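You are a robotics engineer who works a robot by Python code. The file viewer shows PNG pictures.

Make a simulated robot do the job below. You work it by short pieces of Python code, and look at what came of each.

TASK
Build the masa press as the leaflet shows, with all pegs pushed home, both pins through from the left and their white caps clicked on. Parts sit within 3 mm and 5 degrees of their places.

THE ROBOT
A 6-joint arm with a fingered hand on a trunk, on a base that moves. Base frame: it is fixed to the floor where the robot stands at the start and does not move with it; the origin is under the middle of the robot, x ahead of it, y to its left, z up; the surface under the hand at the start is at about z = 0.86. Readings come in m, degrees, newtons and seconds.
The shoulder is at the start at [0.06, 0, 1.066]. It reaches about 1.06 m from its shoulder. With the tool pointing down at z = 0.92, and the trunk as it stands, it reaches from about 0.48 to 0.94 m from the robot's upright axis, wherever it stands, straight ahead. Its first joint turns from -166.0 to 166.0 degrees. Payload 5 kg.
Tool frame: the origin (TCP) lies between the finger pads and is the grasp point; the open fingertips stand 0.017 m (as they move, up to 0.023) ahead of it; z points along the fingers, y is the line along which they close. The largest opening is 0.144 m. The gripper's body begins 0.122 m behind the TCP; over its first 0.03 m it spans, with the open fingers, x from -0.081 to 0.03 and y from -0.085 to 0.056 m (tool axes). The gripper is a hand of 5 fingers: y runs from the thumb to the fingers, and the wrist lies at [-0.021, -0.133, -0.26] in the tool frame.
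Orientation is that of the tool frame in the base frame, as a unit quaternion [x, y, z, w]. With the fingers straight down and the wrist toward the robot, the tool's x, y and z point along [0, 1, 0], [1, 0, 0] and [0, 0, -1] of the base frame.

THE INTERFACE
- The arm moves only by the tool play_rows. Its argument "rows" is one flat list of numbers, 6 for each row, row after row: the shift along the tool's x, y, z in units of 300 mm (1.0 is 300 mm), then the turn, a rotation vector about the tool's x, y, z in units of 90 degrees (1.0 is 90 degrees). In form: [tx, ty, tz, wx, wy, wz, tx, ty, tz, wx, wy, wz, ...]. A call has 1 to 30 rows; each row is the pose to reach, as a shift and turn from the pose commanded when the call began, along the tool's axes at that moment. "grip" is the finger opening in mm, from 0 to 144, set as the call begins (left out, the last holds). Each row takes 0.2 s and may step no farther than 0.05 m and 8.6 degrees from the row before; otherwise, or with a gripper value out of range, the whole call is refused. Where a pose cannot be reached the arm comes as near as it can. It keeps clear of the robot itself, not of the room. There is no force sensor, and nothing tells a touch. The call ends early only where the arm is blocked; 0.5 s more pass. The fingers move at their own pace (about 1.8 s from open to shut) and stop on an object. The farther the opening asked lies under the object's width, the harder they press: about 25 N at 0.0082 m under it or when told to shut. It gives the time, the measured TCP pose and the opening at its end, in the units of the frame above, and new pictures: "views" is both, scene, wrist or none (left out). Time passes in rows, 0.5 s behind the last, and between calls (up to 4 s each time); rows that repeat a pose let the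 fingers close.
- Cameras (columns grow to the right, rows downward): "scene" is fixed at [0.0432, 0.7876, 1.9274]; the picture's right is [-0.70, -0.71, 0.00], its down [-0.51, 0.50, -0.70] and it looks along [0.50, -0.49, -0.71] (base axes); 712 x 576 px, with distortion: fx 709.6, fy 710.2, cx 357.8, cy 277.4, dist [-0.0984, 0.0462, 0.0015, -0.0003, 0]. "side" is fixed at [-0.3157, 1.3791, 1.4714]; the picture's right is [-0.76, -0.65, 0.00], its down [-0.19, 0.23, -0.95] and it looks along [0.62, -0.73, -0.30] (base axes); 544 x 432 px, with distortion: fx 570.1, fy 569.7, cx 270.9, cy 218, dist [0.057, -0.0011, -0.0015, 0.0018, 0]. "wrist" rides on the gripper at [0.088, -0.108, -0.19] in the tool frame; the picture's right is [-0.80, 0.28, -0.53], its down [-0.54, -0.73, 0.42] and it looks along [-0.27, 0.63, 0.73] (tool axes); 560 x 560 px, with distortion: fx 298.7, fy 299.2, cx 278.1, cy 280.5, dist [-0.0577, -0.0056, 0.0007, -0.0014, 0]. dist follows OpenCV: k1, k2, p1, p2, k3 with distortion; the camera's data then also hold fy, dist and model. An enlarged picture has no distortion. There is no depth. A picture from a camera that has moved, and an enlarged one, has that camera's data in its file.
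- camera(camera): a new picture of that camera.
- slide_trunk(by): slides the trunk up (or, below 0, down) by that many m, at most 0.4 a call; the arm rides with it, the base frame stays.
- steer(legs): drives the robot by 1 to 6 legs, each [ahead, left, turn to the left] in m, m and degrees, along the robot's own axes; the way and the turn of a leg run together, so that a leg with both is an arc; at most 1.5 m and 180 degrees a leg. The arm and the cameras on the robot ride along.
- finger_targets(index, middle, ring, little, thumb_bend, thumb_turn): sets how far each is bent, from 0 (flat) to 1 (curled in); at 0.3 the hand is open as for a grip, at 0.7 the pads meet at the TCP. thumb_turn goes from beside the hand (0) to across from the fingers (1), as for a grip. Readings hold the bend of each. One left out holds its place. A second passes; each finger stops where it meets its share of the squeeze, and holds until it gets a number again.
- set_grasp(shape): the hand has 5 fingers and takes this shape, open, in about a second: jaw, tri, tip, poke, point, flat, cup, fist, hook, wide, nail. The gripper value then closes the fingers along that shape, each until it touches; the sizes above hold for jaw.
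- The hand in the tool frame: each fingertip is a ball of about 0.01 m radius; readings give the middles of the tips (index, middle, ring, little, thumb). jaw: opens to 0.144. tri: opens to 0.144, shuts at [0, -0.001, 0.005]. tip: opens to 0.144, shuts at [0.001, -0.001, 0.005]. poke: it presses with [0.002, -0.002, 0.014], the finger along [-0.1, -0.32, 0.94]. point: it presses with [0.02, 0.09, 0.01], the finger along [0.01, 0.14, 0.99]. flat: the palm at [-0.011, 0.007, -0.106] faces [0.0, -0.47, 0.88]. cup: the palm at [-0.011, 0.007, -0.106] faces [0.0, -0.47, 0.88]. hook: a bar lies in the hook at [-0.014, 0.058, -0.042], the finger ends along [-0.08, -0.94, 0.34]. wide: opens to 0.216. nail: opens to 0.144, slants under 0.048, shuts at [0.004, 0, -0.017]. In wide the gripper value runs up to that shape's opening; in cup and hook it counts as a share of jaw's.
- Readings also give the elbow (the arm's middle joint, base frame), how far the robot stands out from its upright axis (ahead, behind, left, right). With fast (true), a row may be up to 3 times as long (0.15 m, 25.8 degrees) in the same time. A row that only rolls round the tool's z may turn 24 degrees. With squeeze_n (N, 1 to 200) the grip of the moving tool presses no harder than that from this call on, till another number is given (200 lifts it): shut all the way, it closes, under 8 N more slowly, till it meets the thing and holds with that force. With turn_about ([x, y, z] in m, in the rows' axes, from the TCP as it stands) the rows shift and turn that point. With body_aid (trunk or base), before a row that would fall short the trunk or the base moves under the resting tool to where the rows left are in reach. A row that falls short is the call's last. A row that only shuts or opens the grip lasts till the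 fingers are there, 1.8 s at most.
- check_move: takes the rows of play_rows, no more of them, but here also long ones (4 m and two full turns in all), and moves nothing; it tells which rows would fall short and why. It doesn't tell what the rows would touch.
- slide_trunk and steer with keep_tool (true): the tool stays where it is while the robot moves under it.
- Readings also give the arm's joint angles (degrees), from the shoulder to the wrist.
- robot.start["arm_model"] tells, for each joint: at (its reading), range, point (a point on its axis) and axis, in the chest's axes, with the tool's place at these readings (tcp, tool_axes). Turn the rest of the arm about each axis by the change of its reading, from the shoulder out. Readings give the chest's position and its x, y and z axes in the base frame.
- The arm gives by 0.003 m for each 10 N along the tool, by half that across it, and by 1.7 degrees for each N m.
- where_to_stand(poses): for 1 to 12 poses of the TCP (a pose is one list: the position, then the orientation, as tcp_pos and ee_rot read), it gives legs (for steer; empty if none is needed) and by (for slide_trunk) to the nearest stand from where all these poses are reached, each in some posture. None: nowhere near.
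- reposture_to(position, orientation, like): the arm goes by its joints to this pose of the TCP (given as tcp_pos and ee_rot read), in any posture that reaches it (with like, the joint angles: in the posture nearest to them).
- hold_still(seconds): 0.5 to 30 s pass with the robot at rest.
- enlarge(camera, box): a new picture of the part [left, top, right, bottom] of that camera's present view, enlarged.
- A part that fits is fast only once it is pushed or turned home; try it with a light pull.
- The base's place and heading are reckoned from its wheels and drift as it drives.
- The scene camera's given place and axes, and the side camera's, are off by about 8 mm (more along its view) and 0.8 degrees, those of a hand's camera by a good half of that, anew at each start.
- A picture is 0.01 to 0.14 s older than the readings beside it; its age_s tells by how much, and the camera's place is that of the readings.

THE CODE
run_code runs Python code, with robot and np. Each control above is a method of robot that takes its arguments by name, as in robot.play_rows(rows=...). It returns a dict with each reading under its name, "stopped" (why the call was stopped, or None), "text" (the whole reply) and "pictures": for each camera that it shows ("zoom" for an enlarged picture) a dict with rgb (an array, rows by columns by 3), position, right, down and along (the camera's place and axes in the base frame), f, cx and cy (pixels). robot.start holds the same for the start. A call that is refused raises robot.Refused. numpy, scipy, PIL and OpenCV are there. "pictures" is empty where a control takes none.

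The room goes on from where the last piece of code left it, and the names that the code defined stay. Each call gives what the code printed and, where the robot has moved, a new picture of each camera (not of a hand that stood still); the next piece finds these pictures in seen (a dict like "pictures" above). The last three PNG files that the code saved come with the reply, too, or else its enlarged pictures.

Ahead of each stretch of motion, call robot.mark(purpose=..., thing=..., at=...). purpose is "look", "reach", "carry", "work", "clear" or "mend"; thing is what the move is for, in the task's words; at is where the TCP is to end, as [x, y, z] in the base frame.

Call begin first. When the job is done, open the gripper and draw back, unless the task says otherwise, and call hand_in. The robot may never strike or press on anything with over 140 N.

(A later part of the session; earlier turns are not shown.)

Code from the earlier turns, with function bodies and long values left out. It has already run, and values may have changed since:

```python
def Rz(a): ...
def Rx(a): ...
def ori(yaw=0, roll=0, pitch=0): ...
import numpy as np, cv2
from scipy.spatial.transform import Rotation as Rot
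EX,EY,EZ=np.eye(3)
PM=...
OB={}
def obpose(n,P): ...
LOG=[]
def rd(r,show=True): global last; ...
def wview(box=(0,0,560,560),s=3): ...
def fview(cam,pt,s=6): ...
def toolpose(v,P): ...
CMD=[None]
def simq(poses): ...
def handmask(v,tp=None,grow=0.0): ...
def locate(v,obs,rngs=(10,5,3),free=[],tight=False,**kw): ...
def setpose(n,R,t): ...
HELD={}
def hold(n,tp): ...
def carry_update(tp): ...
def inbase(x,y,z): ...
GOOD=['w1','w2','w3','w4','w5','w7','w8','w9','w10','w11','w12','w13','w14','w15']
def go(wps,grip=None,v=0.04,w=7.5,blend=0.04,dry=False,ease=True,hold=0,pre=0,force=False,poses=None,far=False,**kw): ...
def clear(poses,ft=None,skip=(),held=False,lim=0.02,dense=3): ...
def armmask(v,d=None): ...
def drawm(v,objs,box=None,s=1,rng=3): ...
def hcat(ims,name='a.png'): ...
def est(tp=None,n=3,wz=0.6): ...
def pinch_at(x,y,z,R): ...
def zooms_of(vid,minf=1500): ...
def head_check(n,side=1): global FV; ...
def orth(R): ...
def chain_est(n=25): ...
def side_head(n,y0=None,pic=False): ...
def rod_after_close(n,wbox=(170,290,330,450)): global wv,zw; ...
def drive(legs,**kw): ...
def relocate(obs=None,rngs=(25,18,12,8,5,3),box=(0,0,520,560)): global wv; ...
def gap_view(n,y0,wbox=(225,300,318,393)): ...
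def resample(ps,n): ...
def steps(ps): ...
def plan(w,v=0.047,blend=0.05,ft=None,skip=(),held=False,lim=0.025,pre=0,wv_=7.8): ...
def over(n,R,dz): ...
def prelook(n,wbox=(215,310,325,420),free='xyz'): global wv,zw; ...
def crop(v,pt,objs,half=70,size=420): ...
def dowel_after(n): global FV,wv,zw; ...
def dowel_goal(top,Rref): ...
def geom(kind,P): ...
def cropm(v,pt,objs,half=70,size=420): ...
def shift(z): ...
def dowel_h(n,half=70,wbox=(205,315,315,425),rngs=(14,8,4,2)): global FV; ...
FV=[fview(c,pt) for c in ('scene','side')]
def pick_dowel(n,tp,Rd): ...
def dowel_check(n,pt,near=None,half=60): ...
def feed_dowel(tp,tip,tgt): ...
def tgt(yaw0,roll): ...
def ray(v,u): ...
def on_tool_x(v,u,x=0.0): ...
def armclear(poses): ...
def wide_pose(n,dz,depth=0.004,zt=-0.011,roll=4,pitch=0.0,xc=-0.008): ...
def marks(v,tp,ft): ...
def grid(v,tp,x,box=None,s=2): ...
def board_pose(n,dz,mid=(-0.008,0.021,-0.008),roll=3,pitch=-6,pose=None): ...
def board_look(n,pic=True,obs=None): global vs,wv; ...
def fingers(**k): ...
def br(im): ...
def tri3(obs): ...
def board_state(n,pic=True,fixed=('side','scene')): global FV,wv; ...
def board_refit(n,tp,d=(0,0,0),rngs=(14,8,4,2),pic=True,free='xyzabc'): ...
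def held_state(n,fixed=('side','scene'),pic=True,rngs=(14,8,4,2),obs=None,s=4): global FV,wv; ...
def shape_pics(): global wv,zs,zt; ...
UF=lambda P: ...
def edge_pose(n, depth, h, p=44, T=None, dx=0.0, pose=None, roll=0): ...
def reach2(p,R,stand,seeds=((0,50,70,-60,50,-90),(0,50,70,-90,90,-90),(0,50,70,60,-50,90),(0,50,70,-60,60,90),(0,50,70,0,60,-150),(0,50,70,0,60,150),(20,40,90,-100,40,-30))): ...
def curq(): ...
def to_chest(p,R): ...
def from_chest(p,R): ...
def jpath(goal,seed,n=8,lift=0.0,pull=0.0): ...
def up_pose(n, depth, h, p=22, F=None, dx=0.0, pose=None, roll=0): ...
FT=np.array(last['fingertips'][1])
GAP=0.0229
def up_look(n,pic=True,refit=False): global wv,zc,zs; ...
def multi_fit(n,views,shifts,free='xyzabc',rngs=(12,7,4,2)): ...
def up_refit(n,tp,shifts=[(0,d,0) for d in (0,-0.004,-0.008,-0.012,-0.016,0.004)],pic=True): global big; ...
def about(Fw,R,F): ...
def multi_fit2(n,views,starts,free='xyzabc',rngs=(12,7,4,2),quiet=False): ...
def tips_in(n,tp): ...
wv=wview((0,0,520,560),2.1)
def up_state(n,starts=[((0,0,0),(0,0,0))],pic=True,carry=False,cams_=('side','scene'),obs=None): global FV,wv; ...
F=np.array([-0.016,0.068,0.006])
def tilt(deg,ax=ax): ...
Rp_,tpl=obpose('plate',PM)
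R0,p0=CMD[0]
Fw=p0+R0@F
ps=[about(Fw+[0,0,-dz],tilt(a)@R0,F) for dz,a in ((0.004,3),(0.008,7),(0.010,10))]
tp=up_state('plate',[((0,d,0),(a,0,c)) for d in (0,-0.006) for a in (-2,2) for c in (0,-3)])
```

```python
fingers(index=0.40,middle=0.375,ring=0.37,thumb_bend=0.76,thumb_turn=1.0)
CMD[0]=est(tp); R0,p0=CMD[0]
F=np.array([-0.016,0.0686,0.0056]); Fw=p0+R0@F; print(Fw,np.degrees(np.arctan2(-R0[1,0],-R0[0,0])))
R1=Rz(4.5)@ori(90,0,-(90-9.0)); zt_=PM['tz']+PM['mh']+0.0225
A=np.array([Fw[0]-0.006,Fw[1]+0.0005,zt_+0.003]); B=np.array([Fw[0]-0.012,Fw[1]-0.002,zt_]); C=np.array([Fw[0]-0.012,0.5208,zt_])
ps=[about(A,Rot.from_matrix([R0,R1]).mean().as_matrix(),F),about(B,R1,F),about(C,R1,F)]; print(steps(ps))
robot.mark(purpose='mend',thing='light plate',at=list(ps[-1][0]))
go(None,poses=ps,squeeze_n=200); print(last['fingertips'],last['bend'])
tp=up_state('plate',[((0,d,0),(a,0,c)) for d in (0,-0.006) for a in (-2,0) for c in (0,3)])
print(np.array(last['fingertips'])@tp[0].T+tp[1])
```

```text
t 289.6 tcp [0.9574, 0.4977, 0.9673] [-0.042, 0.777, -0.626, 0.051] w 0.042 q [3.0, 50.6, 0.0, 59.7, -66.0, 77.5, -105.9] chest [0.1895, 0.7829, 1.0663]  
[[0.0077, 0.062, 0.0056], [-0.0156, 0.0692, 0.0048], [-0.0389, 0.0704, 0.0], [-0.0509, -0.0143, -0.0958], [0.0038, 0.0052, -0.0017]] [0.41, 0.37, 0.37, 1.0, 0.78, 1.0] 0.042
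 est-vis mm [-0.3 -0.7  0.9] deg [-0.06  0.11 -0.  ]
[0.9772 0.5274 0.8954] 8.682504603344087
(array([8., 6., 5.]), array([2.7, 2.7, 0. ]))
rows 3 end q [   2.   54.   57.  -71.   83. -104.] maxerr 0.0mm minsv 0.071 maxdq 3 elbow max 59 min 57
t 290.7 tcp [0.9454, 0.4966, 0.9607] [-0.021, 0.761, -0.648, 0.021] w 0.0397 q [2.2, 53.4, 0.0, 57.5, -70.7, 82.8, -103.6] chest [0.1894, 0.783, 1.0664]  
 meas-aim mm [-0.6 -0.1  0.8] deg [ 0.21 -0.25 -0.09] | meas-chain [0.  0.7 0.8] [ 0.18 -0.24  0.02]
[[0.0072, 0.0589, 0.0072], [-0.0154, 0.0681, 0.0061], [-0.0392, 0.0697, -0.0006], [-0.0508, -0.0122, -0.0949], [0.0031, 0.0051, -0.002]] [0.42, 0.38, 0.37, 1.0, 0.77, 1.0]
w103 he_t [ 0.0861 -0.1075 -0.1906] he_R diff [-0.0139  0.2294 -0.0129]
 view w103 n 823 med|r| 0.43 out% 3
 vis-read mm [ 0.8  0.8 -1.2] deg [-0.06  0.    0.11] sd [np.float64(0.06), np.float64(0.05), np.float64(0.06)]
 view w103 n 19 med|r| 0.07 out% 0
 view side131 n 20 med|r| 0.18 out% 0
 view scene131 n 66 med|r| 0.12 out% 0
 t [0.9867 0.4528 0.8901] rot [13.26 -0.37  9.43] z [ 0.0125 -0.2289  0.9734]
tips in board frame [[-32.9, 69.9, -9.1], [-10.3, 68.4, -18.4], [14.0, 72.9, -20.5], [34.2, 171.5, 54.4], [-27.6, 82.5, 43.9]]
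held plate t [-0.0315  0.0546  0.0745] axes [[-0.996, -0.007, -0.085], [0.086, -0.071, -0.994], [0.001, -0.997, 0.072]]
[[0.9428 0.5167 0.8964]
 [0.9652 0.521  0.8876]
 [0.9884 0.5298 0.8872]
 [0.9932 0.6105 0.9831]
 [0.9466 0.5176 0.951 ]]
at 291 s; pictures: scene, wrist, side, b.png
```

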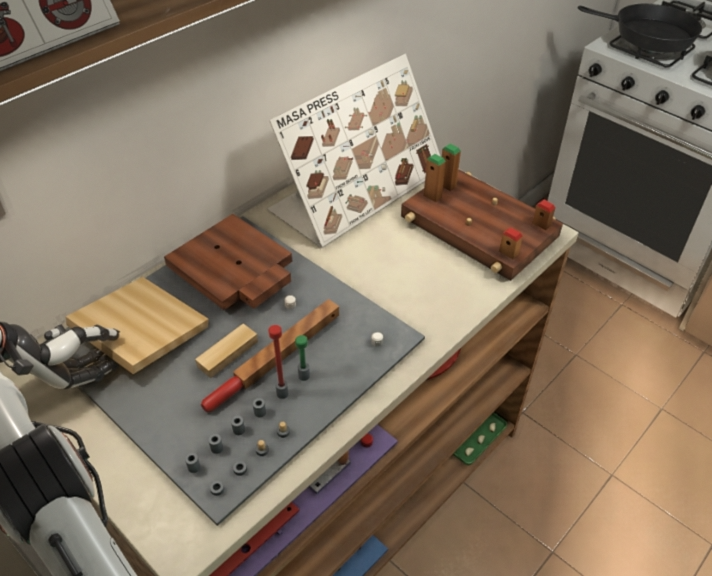

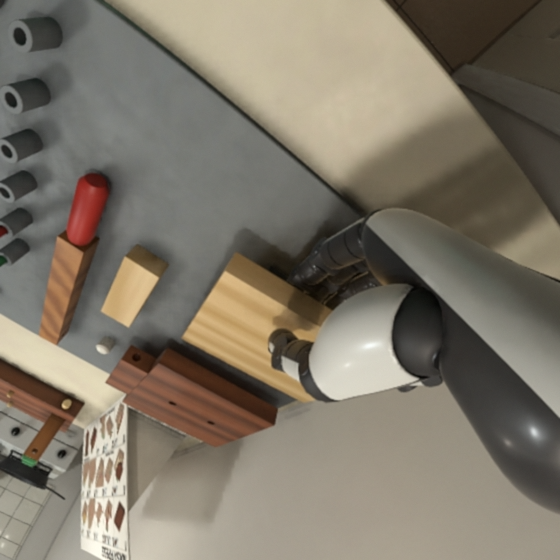

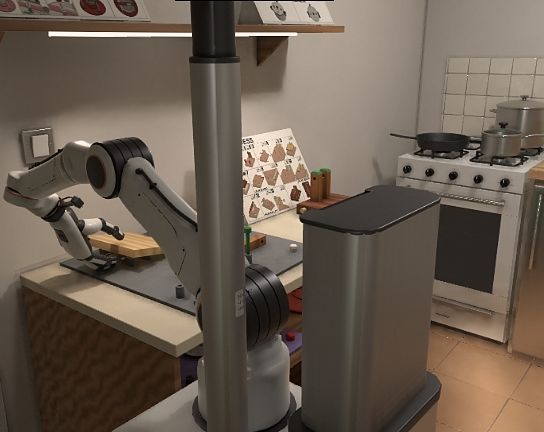

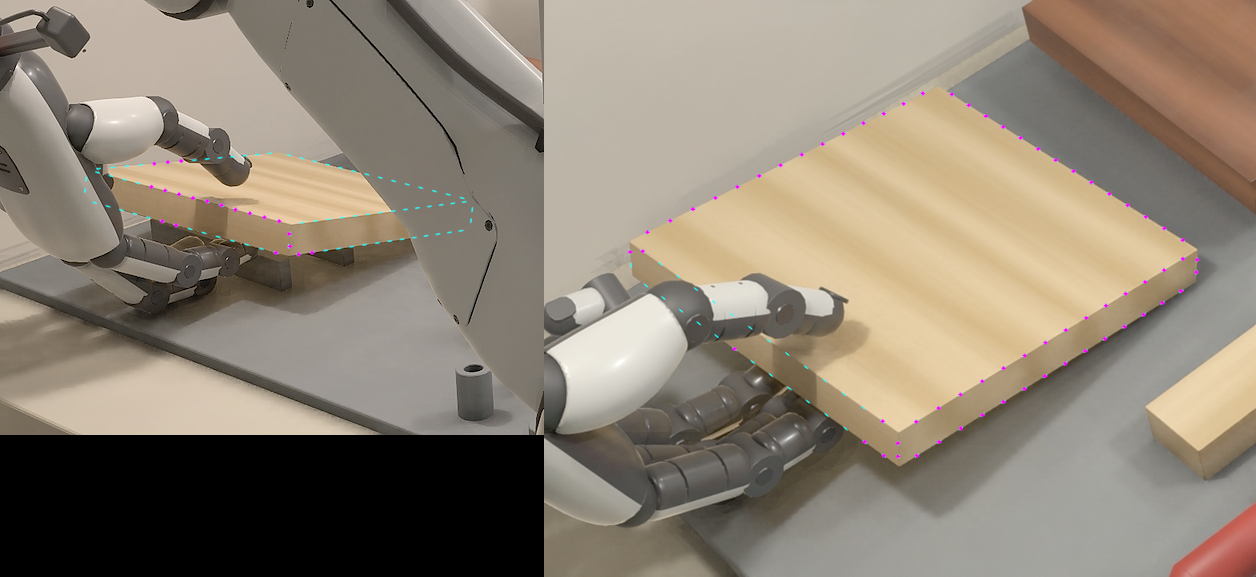

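```python
R0,p0=CMD[0]; FI=np.array(last['fingertips'][0]); Iw=p0+R0@FI
ax=Rz(4.5)@EX
R1=tilt(10,ax)@R0
ps=[about(Iw+[0,0.0005,-0.0015],tilt(5,ax)@R0,FI),about(Iw+[0,0.001,-0.003],R1,FI)]
go(None,poses=ps)
fingers(thumb_bend=0.87,thumb_turn=1.0)
tp=up_state('plate',[((0,0,0),(a,0,0)) for a in (-3,0,-6)])
```

```text
rows 2 end q [   6.   54.   53.  -60.   84. -113.] maxerr 0.0mm minsv 0.065 maxdq 6 elbow max 55 min 53
t 291.7 tcp [0.9459, 0.4892, 0.9556] [-0.023, 0.815, -0.579, 0.017] w 0.0394 q [5.6, 53.4, 0.0, 52.9, -59.5, 83.6, -113.5] chest [0.1894, 0.7829, 1.0663]  
 meas-aim mm [-0.8  1.7 -0. ] deg [ 0.25 -0.04 -0.2 ] | meas-chain [-0.1  2.6  0. ] [ 0.21 -0.04 -0.09]
t 293.0 tcp [0.9462, 0.4889, 0.9561] [-0.023, 0.814, -0.581, 0.018] w 0.0294 q [5.6, 53.4, 0.0, 52.9, -59.8, 83.6, -113.3] chest [0.1895, 0.7829, 1.0664]  
[[0.0092, 0.0595, 0.0073], [-0.0163, 0.069, 0.005], [-0.0392, 0.0697, -0.0006], [-0.0516, -0.0142, -0.0953], [0.0057, 0.0181, -0.0111]] [0.42, 0.37, 0.37, 1.0, 0.91, 0.88] 0.0294
w104 he_t [ 0.0869 -0.1096 -0.1886] he_R diff [ 0.085   0.2384 -0.0715]
 view w104 n 576 med|r| 0.42 out% 3
 vis-read mm [ 1.4 -1.2 -0.7] deg [-0.11 -0.02  0.13] sd [np.float64(0.07), np.float64(0.04), np.float64(0.07)]
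 view w104 n 27 med|r| 0.34 out% 0
 view side133 n 19 med|r| 0.18 out% 0
 view scene133 n 64 med|r| 0.17 out% 0
 t [0.9884 0.4442 0.8883] rot [12.07 -0.16  7.72] z [ 0.0114 -0.2087  0.9779]
tips in board frame [[-36.8, 77.7, -11.2], [-11.1, 79.7, -20.5], [12.1, 84.0, -20.5], [29.4, 167.2, 74.0], [-32.4, 90.9, 32.1]]
held plate t [-0.0319  0.0393  0.0809] axes [[-0.998, 0.004, -0.057], [0.057, 0.119, -0.991], [0.002, -0.993, -0.119]]
at 293 s; pictures: scene, wrist, side, b.png
```

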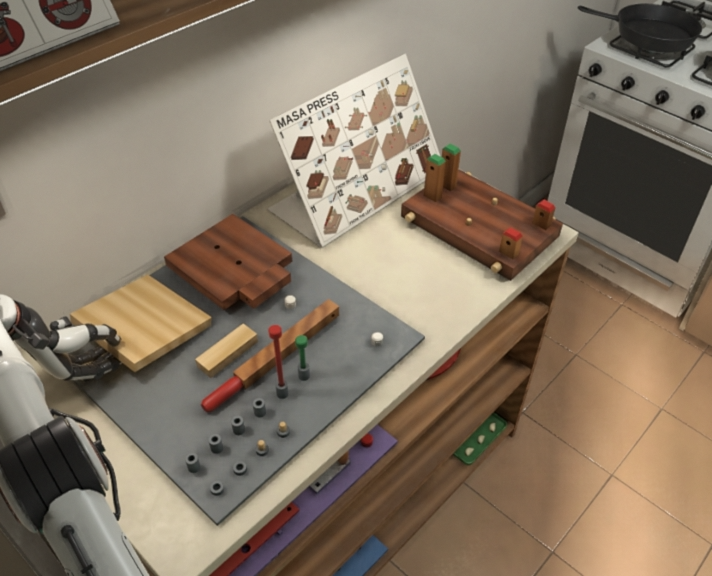

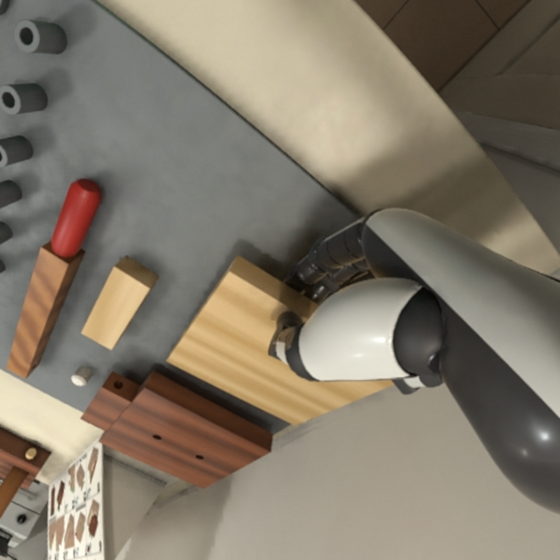

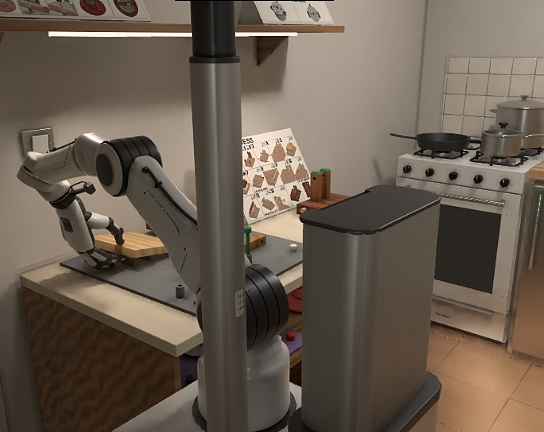

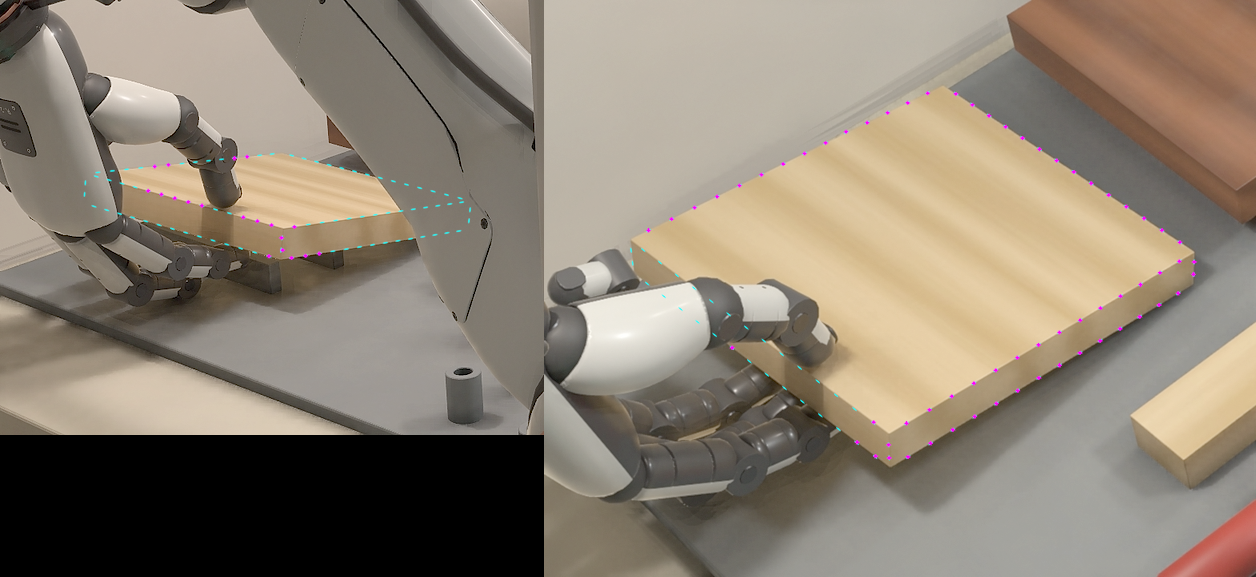

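```python
import inspect
print(list(OB.keys()))
n='plate'
print(last['text'])
tp=up_state('plate')
print(tp)
print(obpose('plate',PM))
```

```text
['table', 'mat', 'base', 'plate', 'lid', 'block', 'lever', 'g1', 'r1', 'g2', 'r2', 'peg1', 'ps1', 'peg2', 'ps2', 'peg3', 'ps3', 'peg4', 'ps4', 'd1', 'ds1', 'd2', 'ds2', 'd3', 'ds3', 'd4', 'ds4', 'rpin', 'gpin', 'rs', 'gs', 'cap1', 'cap2', 'leaf']
clock: 293.0
tcp_pos: [0.9462, 0.4889, 0.9561]
ee_rot: [-0.023, 0.814, -0.581, 0.018]
width: 0.0294
shape: fingers
bend: [0.42, 0.37, 0.37, 1.0, 0.91, 0.88]
fingertips: [[0.0092, 0.0595, 0.0073], [-0.0163, 0.069, 0.005], [-0.0392, 0.0697, -0.0006], [-0.0516, -0.0142, -0.0953], [0.0057, 0.0181, -0.0111]]
joint angles: [5.6, 53.4, 0.0, 52.9, -59.8, 83.6, -113.3]
elbow: [0.554, 0.7396, 1.2443]
trunk travel left (down, up): [-0.475, 0.115]
robot x, y, heading: [0.1844, 0.7843, -1.6]
stands out: [0.845, 0.319, 0.319, 0.319]
chest position: [0.1895, 0.7829, 1.0664]
chest axes: [[0.9996, -0.0294, -0.0018], [0.0294, 0.9996, -0.0001], [0.0018, 0.0, 1.0]]
w105 he_t [ 0.0869 -0.1096 -0.1886] he_R diff [ 0.085   0.2384 -0.0715]
 view w105 n 576 med|r| 0.44 out% 3
 vis-read mm [ 1.4 -1.2 -0.7] deg [-0.11 -0.02  0.13] sd [np.float64(0.07), np.float64(0.04), np.float64(0.07)]
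 view w105 n 27 med|r| 0.32 out% 0
 view side133 n 18 med|r| 0.18 out% 0
 view scene133 n 62 med|r| 0.21 out% 0
 t [0.9884 0.4442 0.8883] rot [12.08 -0.15  7.73] z [ 0.0115 -0.2088  0.9779]
tips in board frame [[-36.7, 77.7, -11.3], [-11.1, 79.7, -20.5], [12.1, 84.0, -20.6], [29.5, 167.2, 74.0], [-32.4, 90.8, 32.0]]
held plate t [-0.0319  0.0393  0.0809] axes [[-0.998, 0.004, -0.057], [0.057, 0.119, -0.991], [0.002, -0.993, -0.119]]
(array([[-0.9969, -0.0229,  0.075 ],
       [-0.0784,  0.3228, -0.9432],
       [-0.0027, -0.9462, -0.3236]]), array([0.9514, 0.5053, 0.9516]))
(array([[ 0.991 , -0.1337,  0.0115],
       [ 0.1332,  0.9689, -0.2088],
       [ 0.0168,  0.2084,  0.9779]]), array([0.9884, 0.4442, 0.8883]))
at 293 s; pictures: b.png
```

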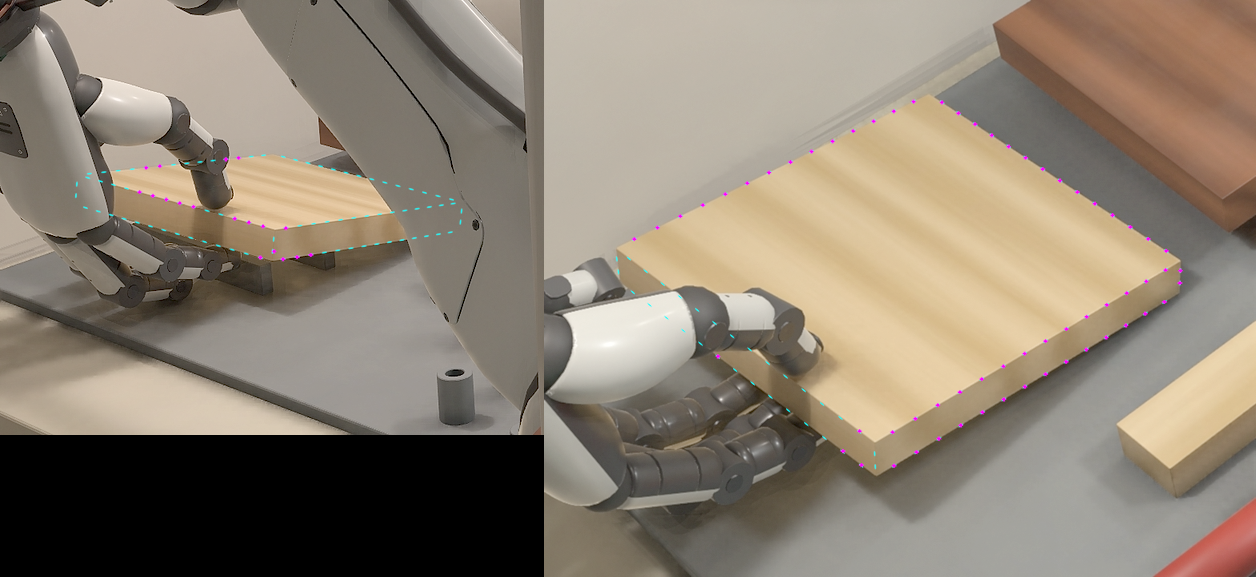

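```python
from PIL import Image
a=robot.camera(camera='scene')['pictures']['scene']['rgb']
b=robot.camera(camera='side')['pictures']['side']['rgb']
c=robot.camera(camera='wrist')['pictures']['wrist']['rgb']
Image.fromarray(a).resize((1424,1152)).save('a.png')
Image.fromarray(b).resize((1088,864)).save('b.png')
Image.fromarray(c).resize((1120,1120)).save('c.png')
```

```text
at 293 s; pictures: a.png, b.png, c.png
```

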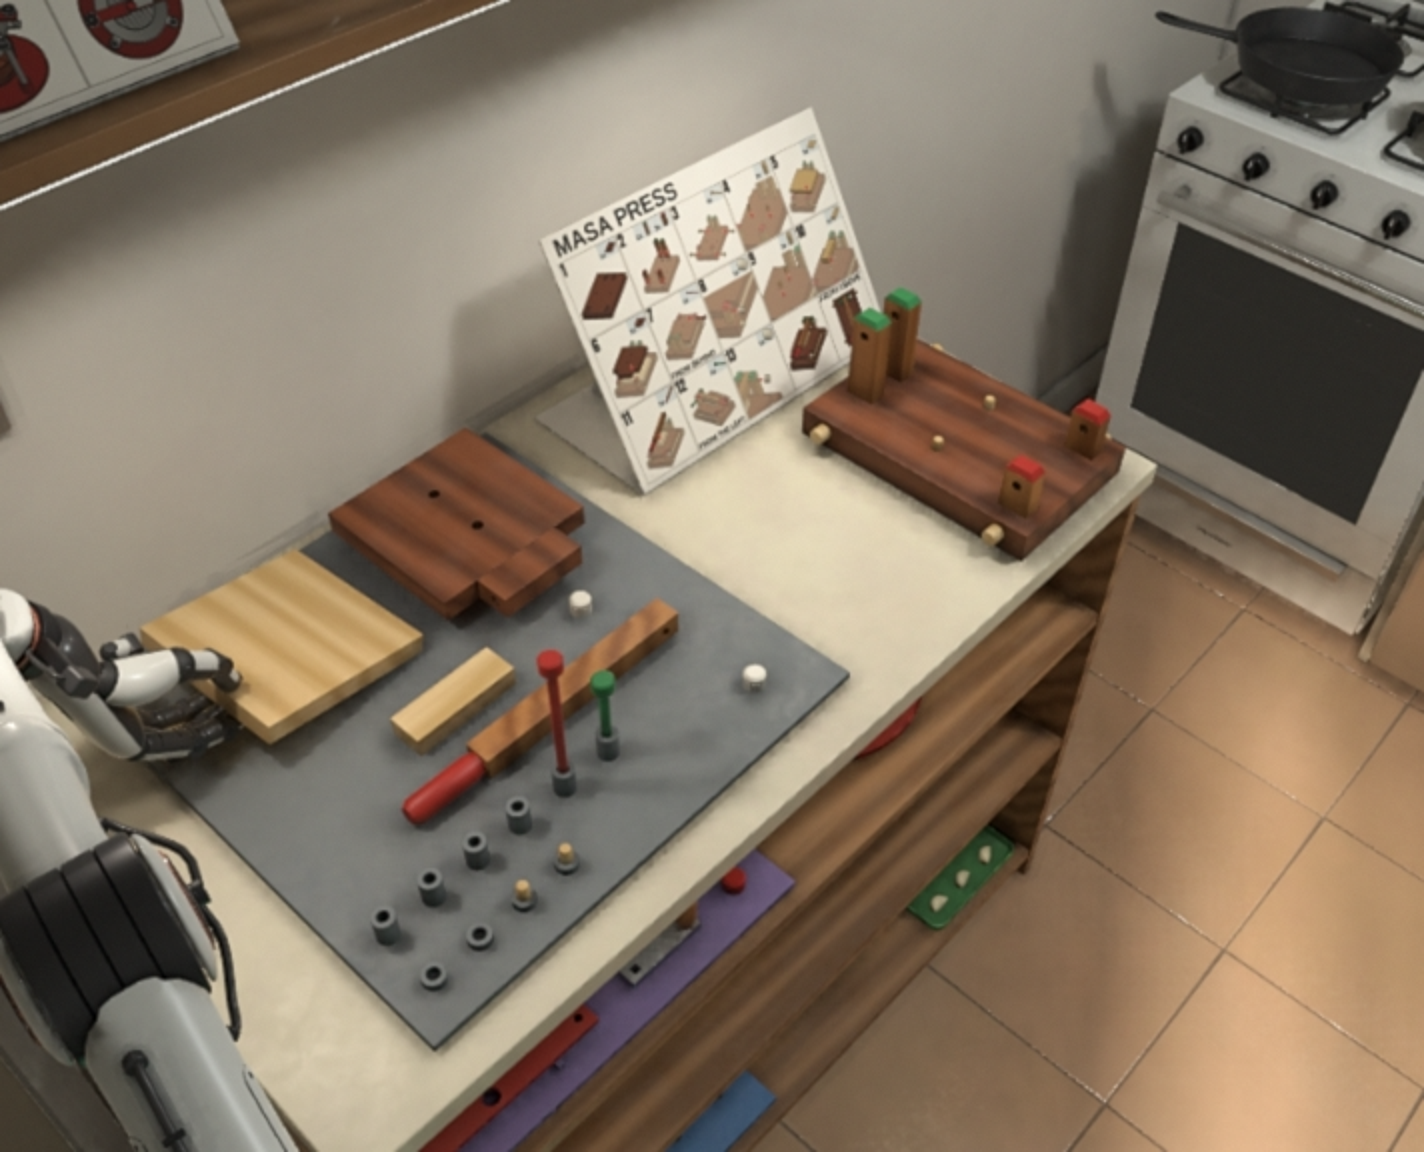

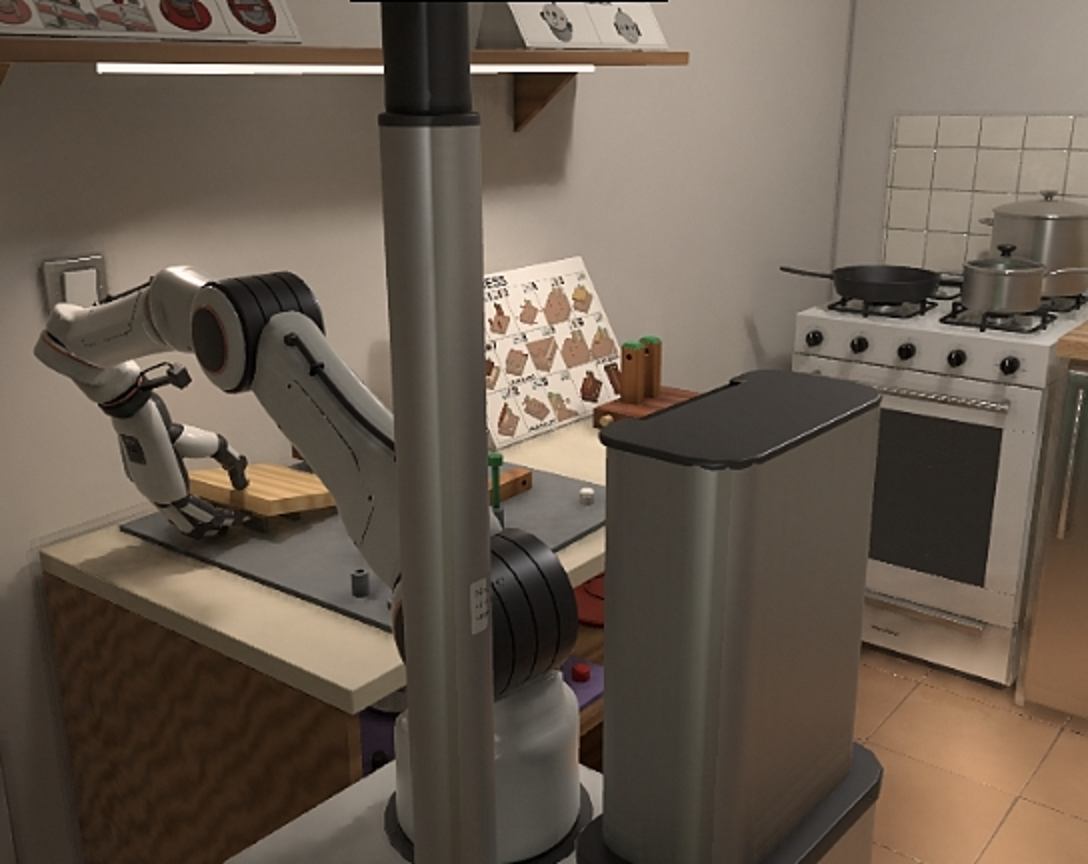

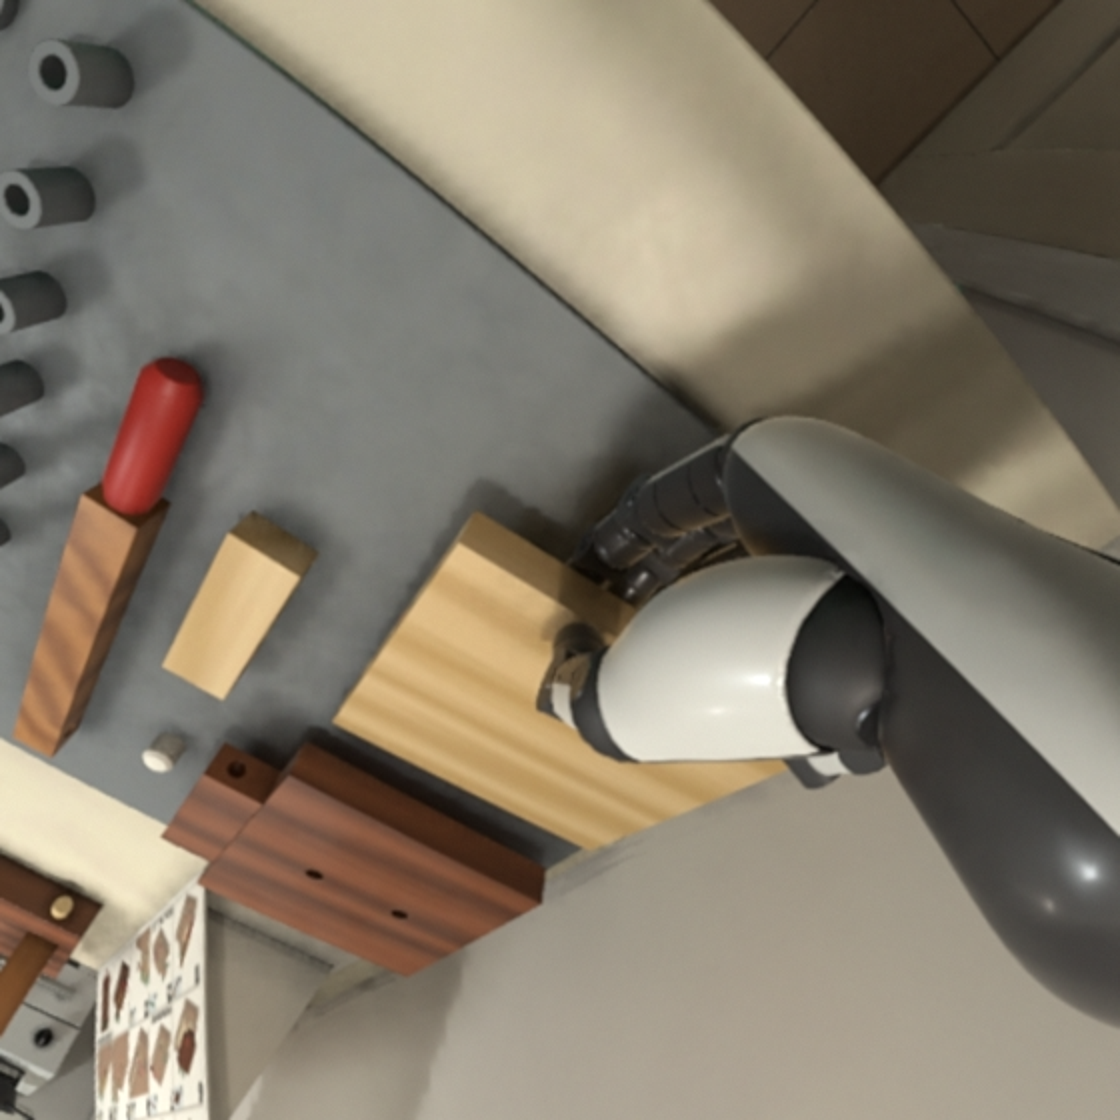

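```python
CMD[0]=est(tp)
R0,p0=CMD[0]
goal=p0+np.array([0,0.028,0.001])
robot.mark(purpose='mend',thing='light plate',at=[float(x) for x in goal])
r=go([(goal,R0)],v=0.008)
tp=up_state('plate',starts=[((0,0,0),(0,0,0)),((0,0.027,0.003),(-3.5,0,-6)),((0,0.014,0.002),(-2,0,-3)),((0,0.027,0.003),(-3.5,0,0))])
print(last['fingertips'],last['bend'])
```

```text
est-vis mm [-0.4 -0.   0. ] deg [ 0.07  0.01 -0.01]
rows 6 end q [   3.   53.   54.  -60.   85. -112.] maxerr 0.0mm minsv 0.065 maxdq 0 elbow max 54 min 53
t 294.8 tcp [0.9467, 0.5142, 0.9579] [-0.023, 0.813, -0.581, 0.018] w 0.0284 q [3.4, 52.5, 0.0, 54.4, -60.2, 84.5, -111.5] chest [0.1895, 0.7829, 1.0664]  
 meas-aim mm [-1.  -1.4  1.5] deg [-0.03  0.01 -0.12] | meas-chain [ 0.2 -0.4  1.3] [-0.1  -0.14 -0.02]
w106 he_t [ 0.0879 -0.1073 -0.1899] he_R diff [0.0706 0.2322 0.0292]
 view w106 n 565 med|r| 0.4 out% 3
 vis-read mm [-0.1  1.2 -2. ] deg [-0.06 -0.02  0.12] sd [np.float64(0.08), np.float64(0.05), np.float64(0.07)]
 view w106 n 15 med|r| 0.88 out% 0
 view side134 n 16 med|r| 0.69 out% 6
 view scene134 n 27 med|r| 0.95 out% 11
 t [0.9882 0.4447 0.8904] rot [10.19 -0.86  9.27] z [-0.0006 -0.1773  0.9842]
tips in board frame [[-29.9, 107.1, -19.3], [-7.3, 106.6, -24.0], [17.2, 110.6, -24.2], [35.6, 190.2, 71.9], [-35.2, 124.7, 20.4]]
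held plate t [-0.0311  0.029   0.1062] axes [[-0.996, 0.001, -0.086], [0.085, 0.151, -0.985], [0.012, -0.988, -0.151]]
[[0.0075, 0.0643, 0.0061], [-0.0151, 0.0689, 0.0054], [-0.0392, 0.0697, -0.0006], [-0.0496, -0.0132, -0.0951], [0.0148, 0.0277, -0.0167]] [0.4, 0.37, 0.37, 1.0, 0.86, 0.99]
at 295 s; pictures: scene, wrist, side, b.png
```

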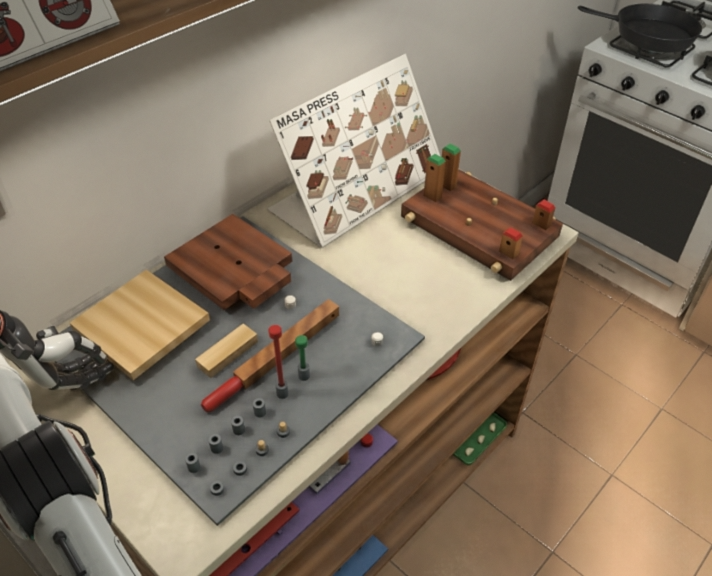

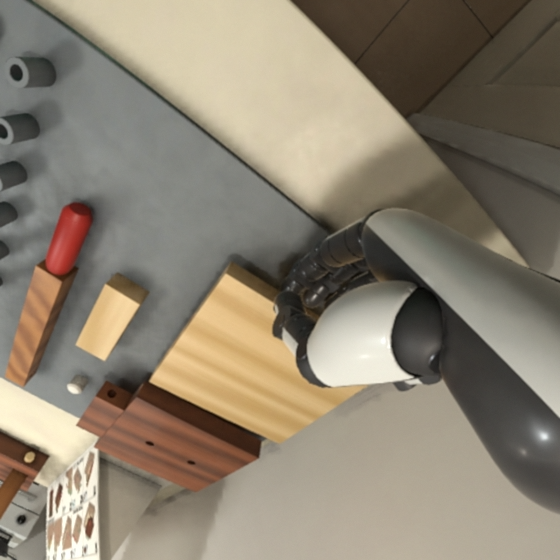

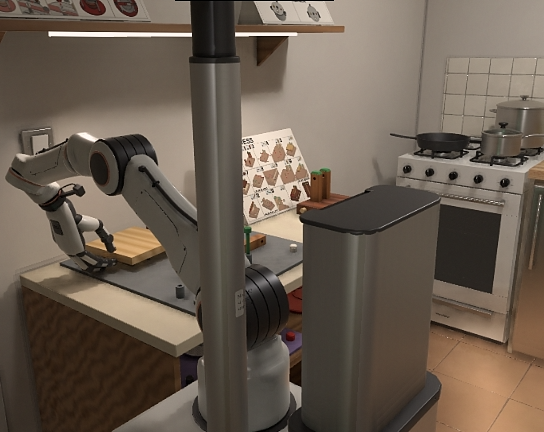

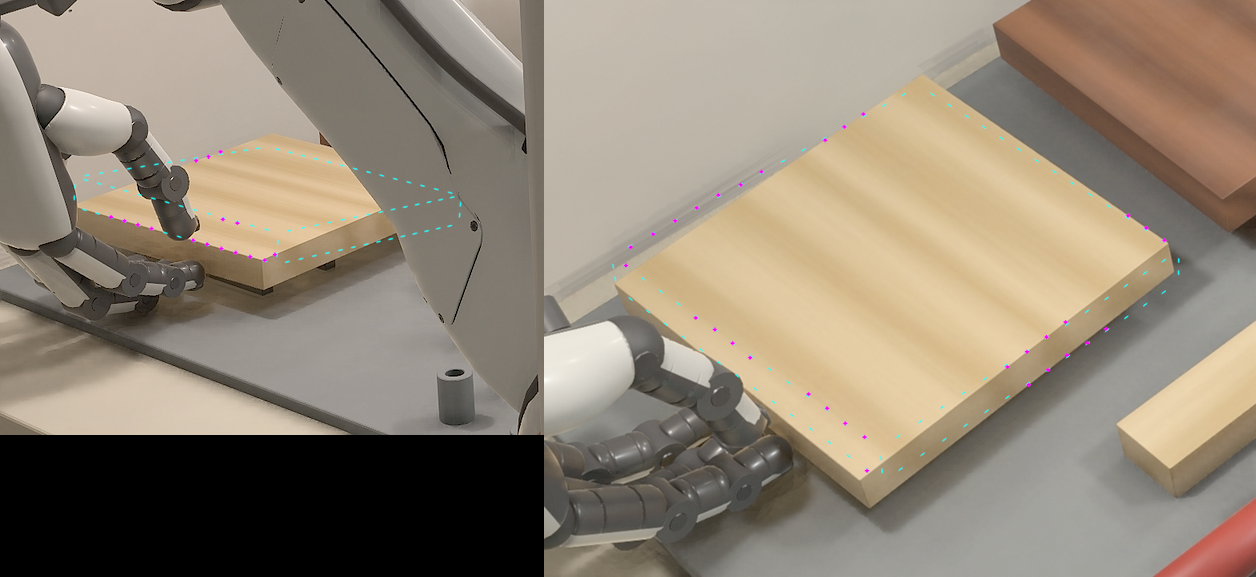

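```python
setpose('plate',Rz(6),np.array([0.988,0.452,0.8878]))
tp=up_state('plate',starts=[((0,0,0),(0,0,0)),((0,0.005,0),(0,0,0)),((0,-0.005,0),(0,0,0)),((0,0,0),(0,0,-3))])
HELD.clear()
print(obpose('mat',PM), OB['mat'])
```

```text
w107 he_t [ 0.0879 -0.1073 -0.1899] he_R diff [0.0706 0.2322 0.0292]
 view w107 n 566 med|r| 0.41 out% 3
 vis-read mm [-0.1  1.2 -2. ] deg [-0.06 -0.02  0.12] sd [np.float64(0.08), np.float64(0.05), np.float64(0.07)]
 view w107 n 54 med|r| 0.25 out% 0
 view side134 n 25 med|r| 0.31 out% 0
 view scene134 n 69 med|r| 0.17 out% 0
 t [0.9877 0.4464 0.8877] rot [-0.08  0.03  6.15] z [0.0005 0.0014 1.    ]
tips in board frame [[-35.1, 105.4, 1.6], [-12.4, 106.9, -2.4], [11.8, 112.1, -1.2], [23.7, 174.3, 107.9], [-42.2, 115.3, 43.6]]
held plate t [-0.0307  0.0321  0.1054] axes [[-1.0, 0.012, -0.027], [0.029, 0.324, -0.946], [-0.003, -0.946, -0.324]]
(array([[ 0.9986, -0.0523,  0.    ],
       [ 0.0523,  0.9986,  0.    ],
       [ 0.    ,  0.    ,  1.    ]]), array([0.8483, 0.3335, 0.8547])) {'kind': 'mat', 'zref': 't', 'R0': array([[1., 0., 0.],
       [0., 1., 0.],
       [0., 0., 1.]]), 'frame': None}
at 295 s; pictures: b.png
```

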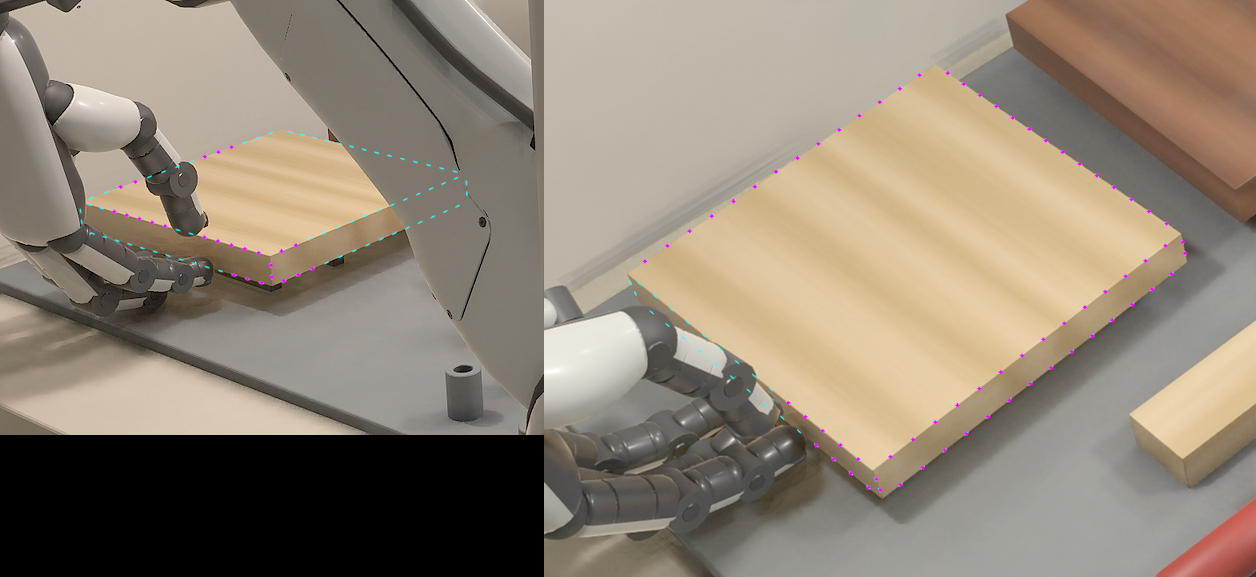

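```python
for L in LOG[-40:]:
    if 'bend' in L:
        print(L.get('clock'),L['bend'],(np.array(L['fingertips'])*1000).round(1)[[0,1,2,4]].tolist())
print(LOG[-1].keys())
print(FT,GAP)
```

```text
232.7 [0.69, 0.94, 0.96, 0.97, 0.7, 1.0] [[3.4, 6.4, 6.1], [-11.9, -4.8, -69.9], [-36.2, -8.6, -81.7], [0.7, -11.2, 3.5]]
237.1 [0.7, 1.0, 1.0, 1.0, 0.71, 1.0] [[2.5, 5.3, 5.9], [-11.9, -3.1, -82.5], [-35.4, -5.9, -93.4], [-0.7, -8.8, 3.1]]
238.0 [0.14, 0.2, 0.19, 0.12, 0.0, 1.0] [[8.6, 116.0, -23.6], [-15.1, 108.7, -19.0], [-40.6, 105.0, -22.4], [-2.0, -114.6, -18.8]]
241.2 [0.14, 0.15, 0.12, 0.0, 0.0, 1.0] [[8.0, 116.7, -24.5], [-14.4, 117.9, -24.0], [-38.2, 119.6, -29.3], [0.2, -120.3, -23.3]]
243.2 [0.18, 0.18, 0.16, 0.02, 0.0, 1.0] [[8.4, 110.6, -16.8], [-15.9, 110.7, -16.2], [-39.2, 112.2, -21.8], [0.2, -112.0, -17.9]]
244.3 [0.18, 0.18, 0.16, 0.02, 0.0, 1.0] [[8.4, 110.6, -16.8], [-15.9, 110.7, -16.2], [-39.2, 112.2, -21.8], [0.2, -112.0, -17.9]]
245.6 [0.17, 0.22, 0.17, 0.0, 0.24, 1.0] [[11.6, 109.6, -10.2], [-15.1, 102.8, -3.0], [-43.0, 109.0, -11.0], [-26.1, -86.7, -3.1]]
246.3 [0.11, 0.16, 0.13, 0.0, 0.2, 1.0] [[12.8, 118.9, -16.0], [-15.1, 115.6, -6.1], [-43.8, 117.6, -15.8], [-26.1, -86.7, -3.1]]
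247.6 [0.0, 0.06, 0.0, 0.01, 0.29, 1.0] [[17.0, 135.3, -34.8], [-15.0, 140.2, -18.0], [-46.7, 138.6, -33.7], [-24.8, -78.1, -0.4]]
248.5 [0.0, 0.02, 0.0, 0.01, 0.22, 1.0] [[17.0, 135.3, -34.8], [-15.1, 146.8, -22.8], [-46.7, 138.6, -33.7], [-27.0, -97.9, -7.9]]
250.0 [0.0, 0.02, 0.0, 0.01, 0.22, 1.0] [[17.0, 135.3, -34.8], [-15.1, 146.8, -22.8], [-46.7, 138.6, -33.7], [-27.0, -97.9, -7.9]]
251.5 [0.08, 0.11, 0.09, 0.01, 0.21, 1.0] [[13.0, 122.1, -18.2], [-15.6, 127.8, -7.5], [-43.2, 123.7, -18.9], [-26.0, -83.9, -2.1]]
253.0 [0.16, 0.16, 0.13, 0.01, 0.32, 1.0] [[11.4, 108.8, -8.9], [-16.9, 116.6, -0.2], [-41.1, 116.1, -14.3], [-24.3, -74.4, 1.4]]
255.3 [0.22, 0.21, 0.13, 0.01, 0.32, 1.0] [[10.7, 100.1, -3.4], [-16.0, 104.4, 5.8], [-41.1, 117.3, -13.3], [-24.0, -73.2, 1.6]]
256.5 [0.44, 0.39, 0.36, 0.26, 0.36, 1.0] [[15.7, 52.0, 9.6], [-16.1, 62.1, 14.2], [-47.1, 69.8, 3.8], [-18.5, -48.3, 5.0]]
259.5 [0.83, 0.81, 0.86, 0.8, 0.6, 1.0] [[5.7, -22.4, -28.9], [-12.9, -19.5, -22.1], [-32.6, -31.8, -44.5], [-15.1, -32.8, 2.7]]
260.8 [0.88, 0.88, 0.91, 0.86, 0.37, 1.0] [[5.0, -25.2, -45.9], [-14.4, -28.0, -46.7], [-33.3, -30.2, -65.3], [-19.1, -49.9, 1.4]]
262.1 [0.91, 0.9, 0.96, 0.9, 0.42, 1.0] [[6.1, -19.2, -58.3], [-12.3, -13.8, -57.0], [-33.3, -20.5, -78.8], [-14.7, -9.2, 0.8]]
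263.4 [0.93, 0.99, 1.0, 0.95, 0.72, 1.0] [[8.0, -14.7, -64.7], [-12.6, -12.4, -79.2], [-35.2, -13.5, -89.3], [-12.2, -2.0, -2.0]]
264.7 [0.83, 0.87, 0.89, 1.0, 0.37, 1.0] [[8.7, -2.9, -38.4], [-13.4, -6.2, -49.2], [-37.9, -12.1, -63.6], [-20.5, -56.1, 1.4]]
270.2 [0.45, 0.45, 0.44, 1.0, 0.43, 1.0] [[8.2, 55.2, 6.7], [-16.5, 55.6, 6.1], [-39.2, 57.2, -0.7], [-20.6, -58.2, 1.6]]
271.4 [0.45, 0.45, 0.44, 1.0, 0.85, 1.0] [[8.2, 55.2, 6.7], [-16.5, 55.6, 6.1], [-39.2, 57.2, -0.7], [-1.9, 20.2, -13.5]]
272.7 [0.45, 0.45, 0.44, 1.0, 1.0, 0.96] [[7.7, 55.4, 5.1], [-16.5, 55.6, 6.1], [-39.2, 57.2, -0.7], [-4.9, 45.6, -35.0]]
274.0 [0.37, 0.35, 0.34, 1.0, 0.8, 1.0] [[9.0, 70.6, 6.2], [-15.7, 72.9, 4.9], [-39.7, 75.4, -0.3], [-18.8, 18.4, -14.3]]
274.9 [0.42, 0.42, 0.41, 1.0, 0.81, 1.0] [[8.3, 61.4, 6.3], [-16.6, 60.2, 5.6], [-39.4, 63.0, 0.6], [-3.9, 17.4, -8.7]]
276.7 [0.42, 0.42, 0.41, 1.0, 0.81, 1.0] [[8.3, 61.4, 6.3], [-16.6, 60.2, 5.6], [-39.4, 63.0, 0.6], [-3.9, 17.4, -8.7]]
277.6 [0.42, 0.42, 0.41, 1.0, 0.76, 1.0] [[8.3, 61.4, 6.3], [-16.6, 60.2, 5.6], [-39.4, 63.0, 0.6], [-8.4, 2.8, -1.3]]
279.8 [0.42, 0.42, 0.41, 1.0, 0.76, 1.0] [[7.7, 59.8, 6.2], [-15.5, 59.8, 6.2], [-39.4, 63.0, 0.6], [-8.4, 2.8, -1.3]]
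280.9 [0.42, 0.43, 0.41, 1.0, 0.76, 1.0] [[7.2, 58.2, 6.8], [-16.5, 58.2, 6.2], [-39.4, 63.0, 0.6], [-8.3, 1.7, -0.7]]
281.6 [0.41, 0.42, 0.41, 1.0, 0.76, 1.0] [[11.2, 62.7, 4.9], [-15.1, 61.2, 5.2], [-39.4, 63.0, 0.6], [-8.3, 1.7, -0.7]]
282.9 [0.38, 0.41, 0.42, 1.0, 0.98, 0.78] [[10.1, 69.0, 4.8], [-15.3, 62.3, 6.0], [-40.9, 61.3, 0.7], [13.5, 30.0, -21.0]]
284.2 [0.34, 0.38, 0.37, 1.0, 1.0, 0.77] [[8.9, 76.2, 2.7], [-16.3, 67.7, 6.3], [-40.2, 70.7, 0.8], [12.8, 34.0, -23.1]]
285.9 [0.34, 0.36, 0.38, 1.0, 1.0, 0.75] [[7.2, 75.7, 2.9], [-15.8, 71.3, 5.7], [-40.2, 66.7, 0.6], [12.9, 37.1, -25.5]]
287.0 [0.33, 0.34, 0.35, 1.0, 1.0, 0.76] [[8.2, 81.1, 1.7], [-16.1, 74.0, 5.2], [-40.5, 71.9, 1.3], [11.3, 38.6, -26.9]]
288.3 [0.33, 0.34, 0.35, 1.0, 0.91, 0.72] [[8.2, 81.1, 1.7], [-16.1, 74.0, 5.2], [-40.5, 71.9, 1.3], [22.7, 9.1, -5.4]]
289.6 [0.41, 0.37, 0.37, 1.0, 0.78, 1.0] [[7.7, 62.0, 5.6], [-15.6, 69.2, 4.8], [-38.9, 70.4, 0.0], [3.8, 5.2, -1.7]]
290.7 [0.42, 0.38, 0.37, 1.0, 0.77, 1.0] [[7.2, 58.9, 7.2], [-15.4, 68.1, 6.1], [-39.2, 69.7, -0.6], [3.1, 5.1, -2.0]]
291.7 [0.42, 0.37, 0.37, 1.0, 0.76, 1.0] [[5.6, 58.6, 7.3], [-16.0, 69.2, 3.9], [-39.2, 69.7, -0.6], [3.1, 5.1, -2.0]]
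293.0 [0.42, 0.37, 0.37, 1.0, 0.91, 0.88] [[9.2, 59.5, 7.3], [-16.3, 69.0, 5.0], [-39.2, 69.7, -0.6], [5.7, 18.1, -11.1]]
294.8 [0.4, 0.37, 0.37, 1.0, 0.86, 0.99] [[7.5, 64.3, 6.1], [-15.1, 68.9, 5.4], [-39.2, 69.7, -0.6], [14.8, 27.7, -16.7]]
dict_keys(['stopped', 'clock', 'tcp_pos', 'ee_rot', 'width', 'shape', 'bend', 'fingertips', 'joint angles', 'elbow', "joints allow a turn about the tool's z of", 'trunk travel left (down, up)', 'robot x, y, heading', 'stands out', 'chest position', 'chest axes', 'chain', 'st', 'ep'])
[-0.0166  0.0602  0.0056] 0.0229
at 295 s; pictures: none, as the robot has not moved
```

```python
CMD[0]=est(tp)
TH=np.array([-0.0084,0.0028,-0.0013])
Rp,tpl=obpose('plate',PM)
Rf=Rz(4.5)
def thumb_pose(x,depth,z,p,pose=None):
    Ro,t=pose or (Rp,tpl); R=Rf@ori(90,0,-(90-p)); return t+Ro@np.array([x,0.095-depth,z])-R@TH,R
R0,p0=CMD[0]
ftE=[[0.0083,0.0614,0.0063],[-0.0166,0.0602,0.0056],[-0.0394,0.063,0.0006],[-0.05,-0.013,-0.095],list(TH)]
for p in (50,55):
    hov=thumb_pose(-0.018,0.024,0.0314+0.014,p)
    w=[(p0+np.array([0,0.012,0.008]),R0),hov]
    ps=plan(w,v=0.03,blend=0.015,ft=ftE)
    pr=thumb_pose(-0.018,0.024,0.0314-0.005,p)
    print(p,pr[0],((np.array(ftE)@pr[1].T+pr[0]-tpl)@Rp*1000).round(1).tolist())
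    print(clear([pr],ft=ftE))
```

```text
est-vis mm [ 0.3 -0.   0.2] deg [ 0.03  0.02 -0.01]
n 6 maxstep 11.0 7.7 | rows 6 end q [  15.   71.   14.  -41.  115. -149.] maxerr 0.0mm minsv 0.004 maxdq 13 elbow max 54 min 14
  [(4.5, 'plate', 'middletip', 5), (13.7, 'mat', 'indextip', 5), (23.9, 'table', 'indextip', 5)]
50 [0.954  0.5115 0.9149] [[-33.5, 111.5, -17.0], [-8.6, 110.3, -15.7], [14.3, 115.0, -13.7], [24.9, 117.8, 108.4], [-18.0, 71.0, 26.4]]
[(-6.7, 'plate', 'thumbtip', 0), (-5.3, 'mat', 'indextip', 0), (4.9, 'table', 'indextip', 0)]
n 7 maxstep 9.0 7.2 | rows 7 end q [  17.   76.    3.  -41.  125. -155.] maxerr 9.6mm minsv 0.001 maxdq 27 elbow max 54 min 3
  [(5.6, 'plate', 'middletip', 0), (17.1, 'mat', 'indextip', 5)]
55 [0.954  0.5114 0.9146] [[-33.4, 115.2, -13.4], [-8.5, 113.9, -12.1], [14.4, 118.4, -9.6], [24.7, 110.5, 112.3], [-18.0, 71.0, 26.4]]
[(-6.9, 'plate', 'thumbtip', 0), (-1.7, 'mat', 'indextip', 0), (8.5, 'table', 'indextip', 0)]
at 295 s; pictures: none, as the robot has not moved
```

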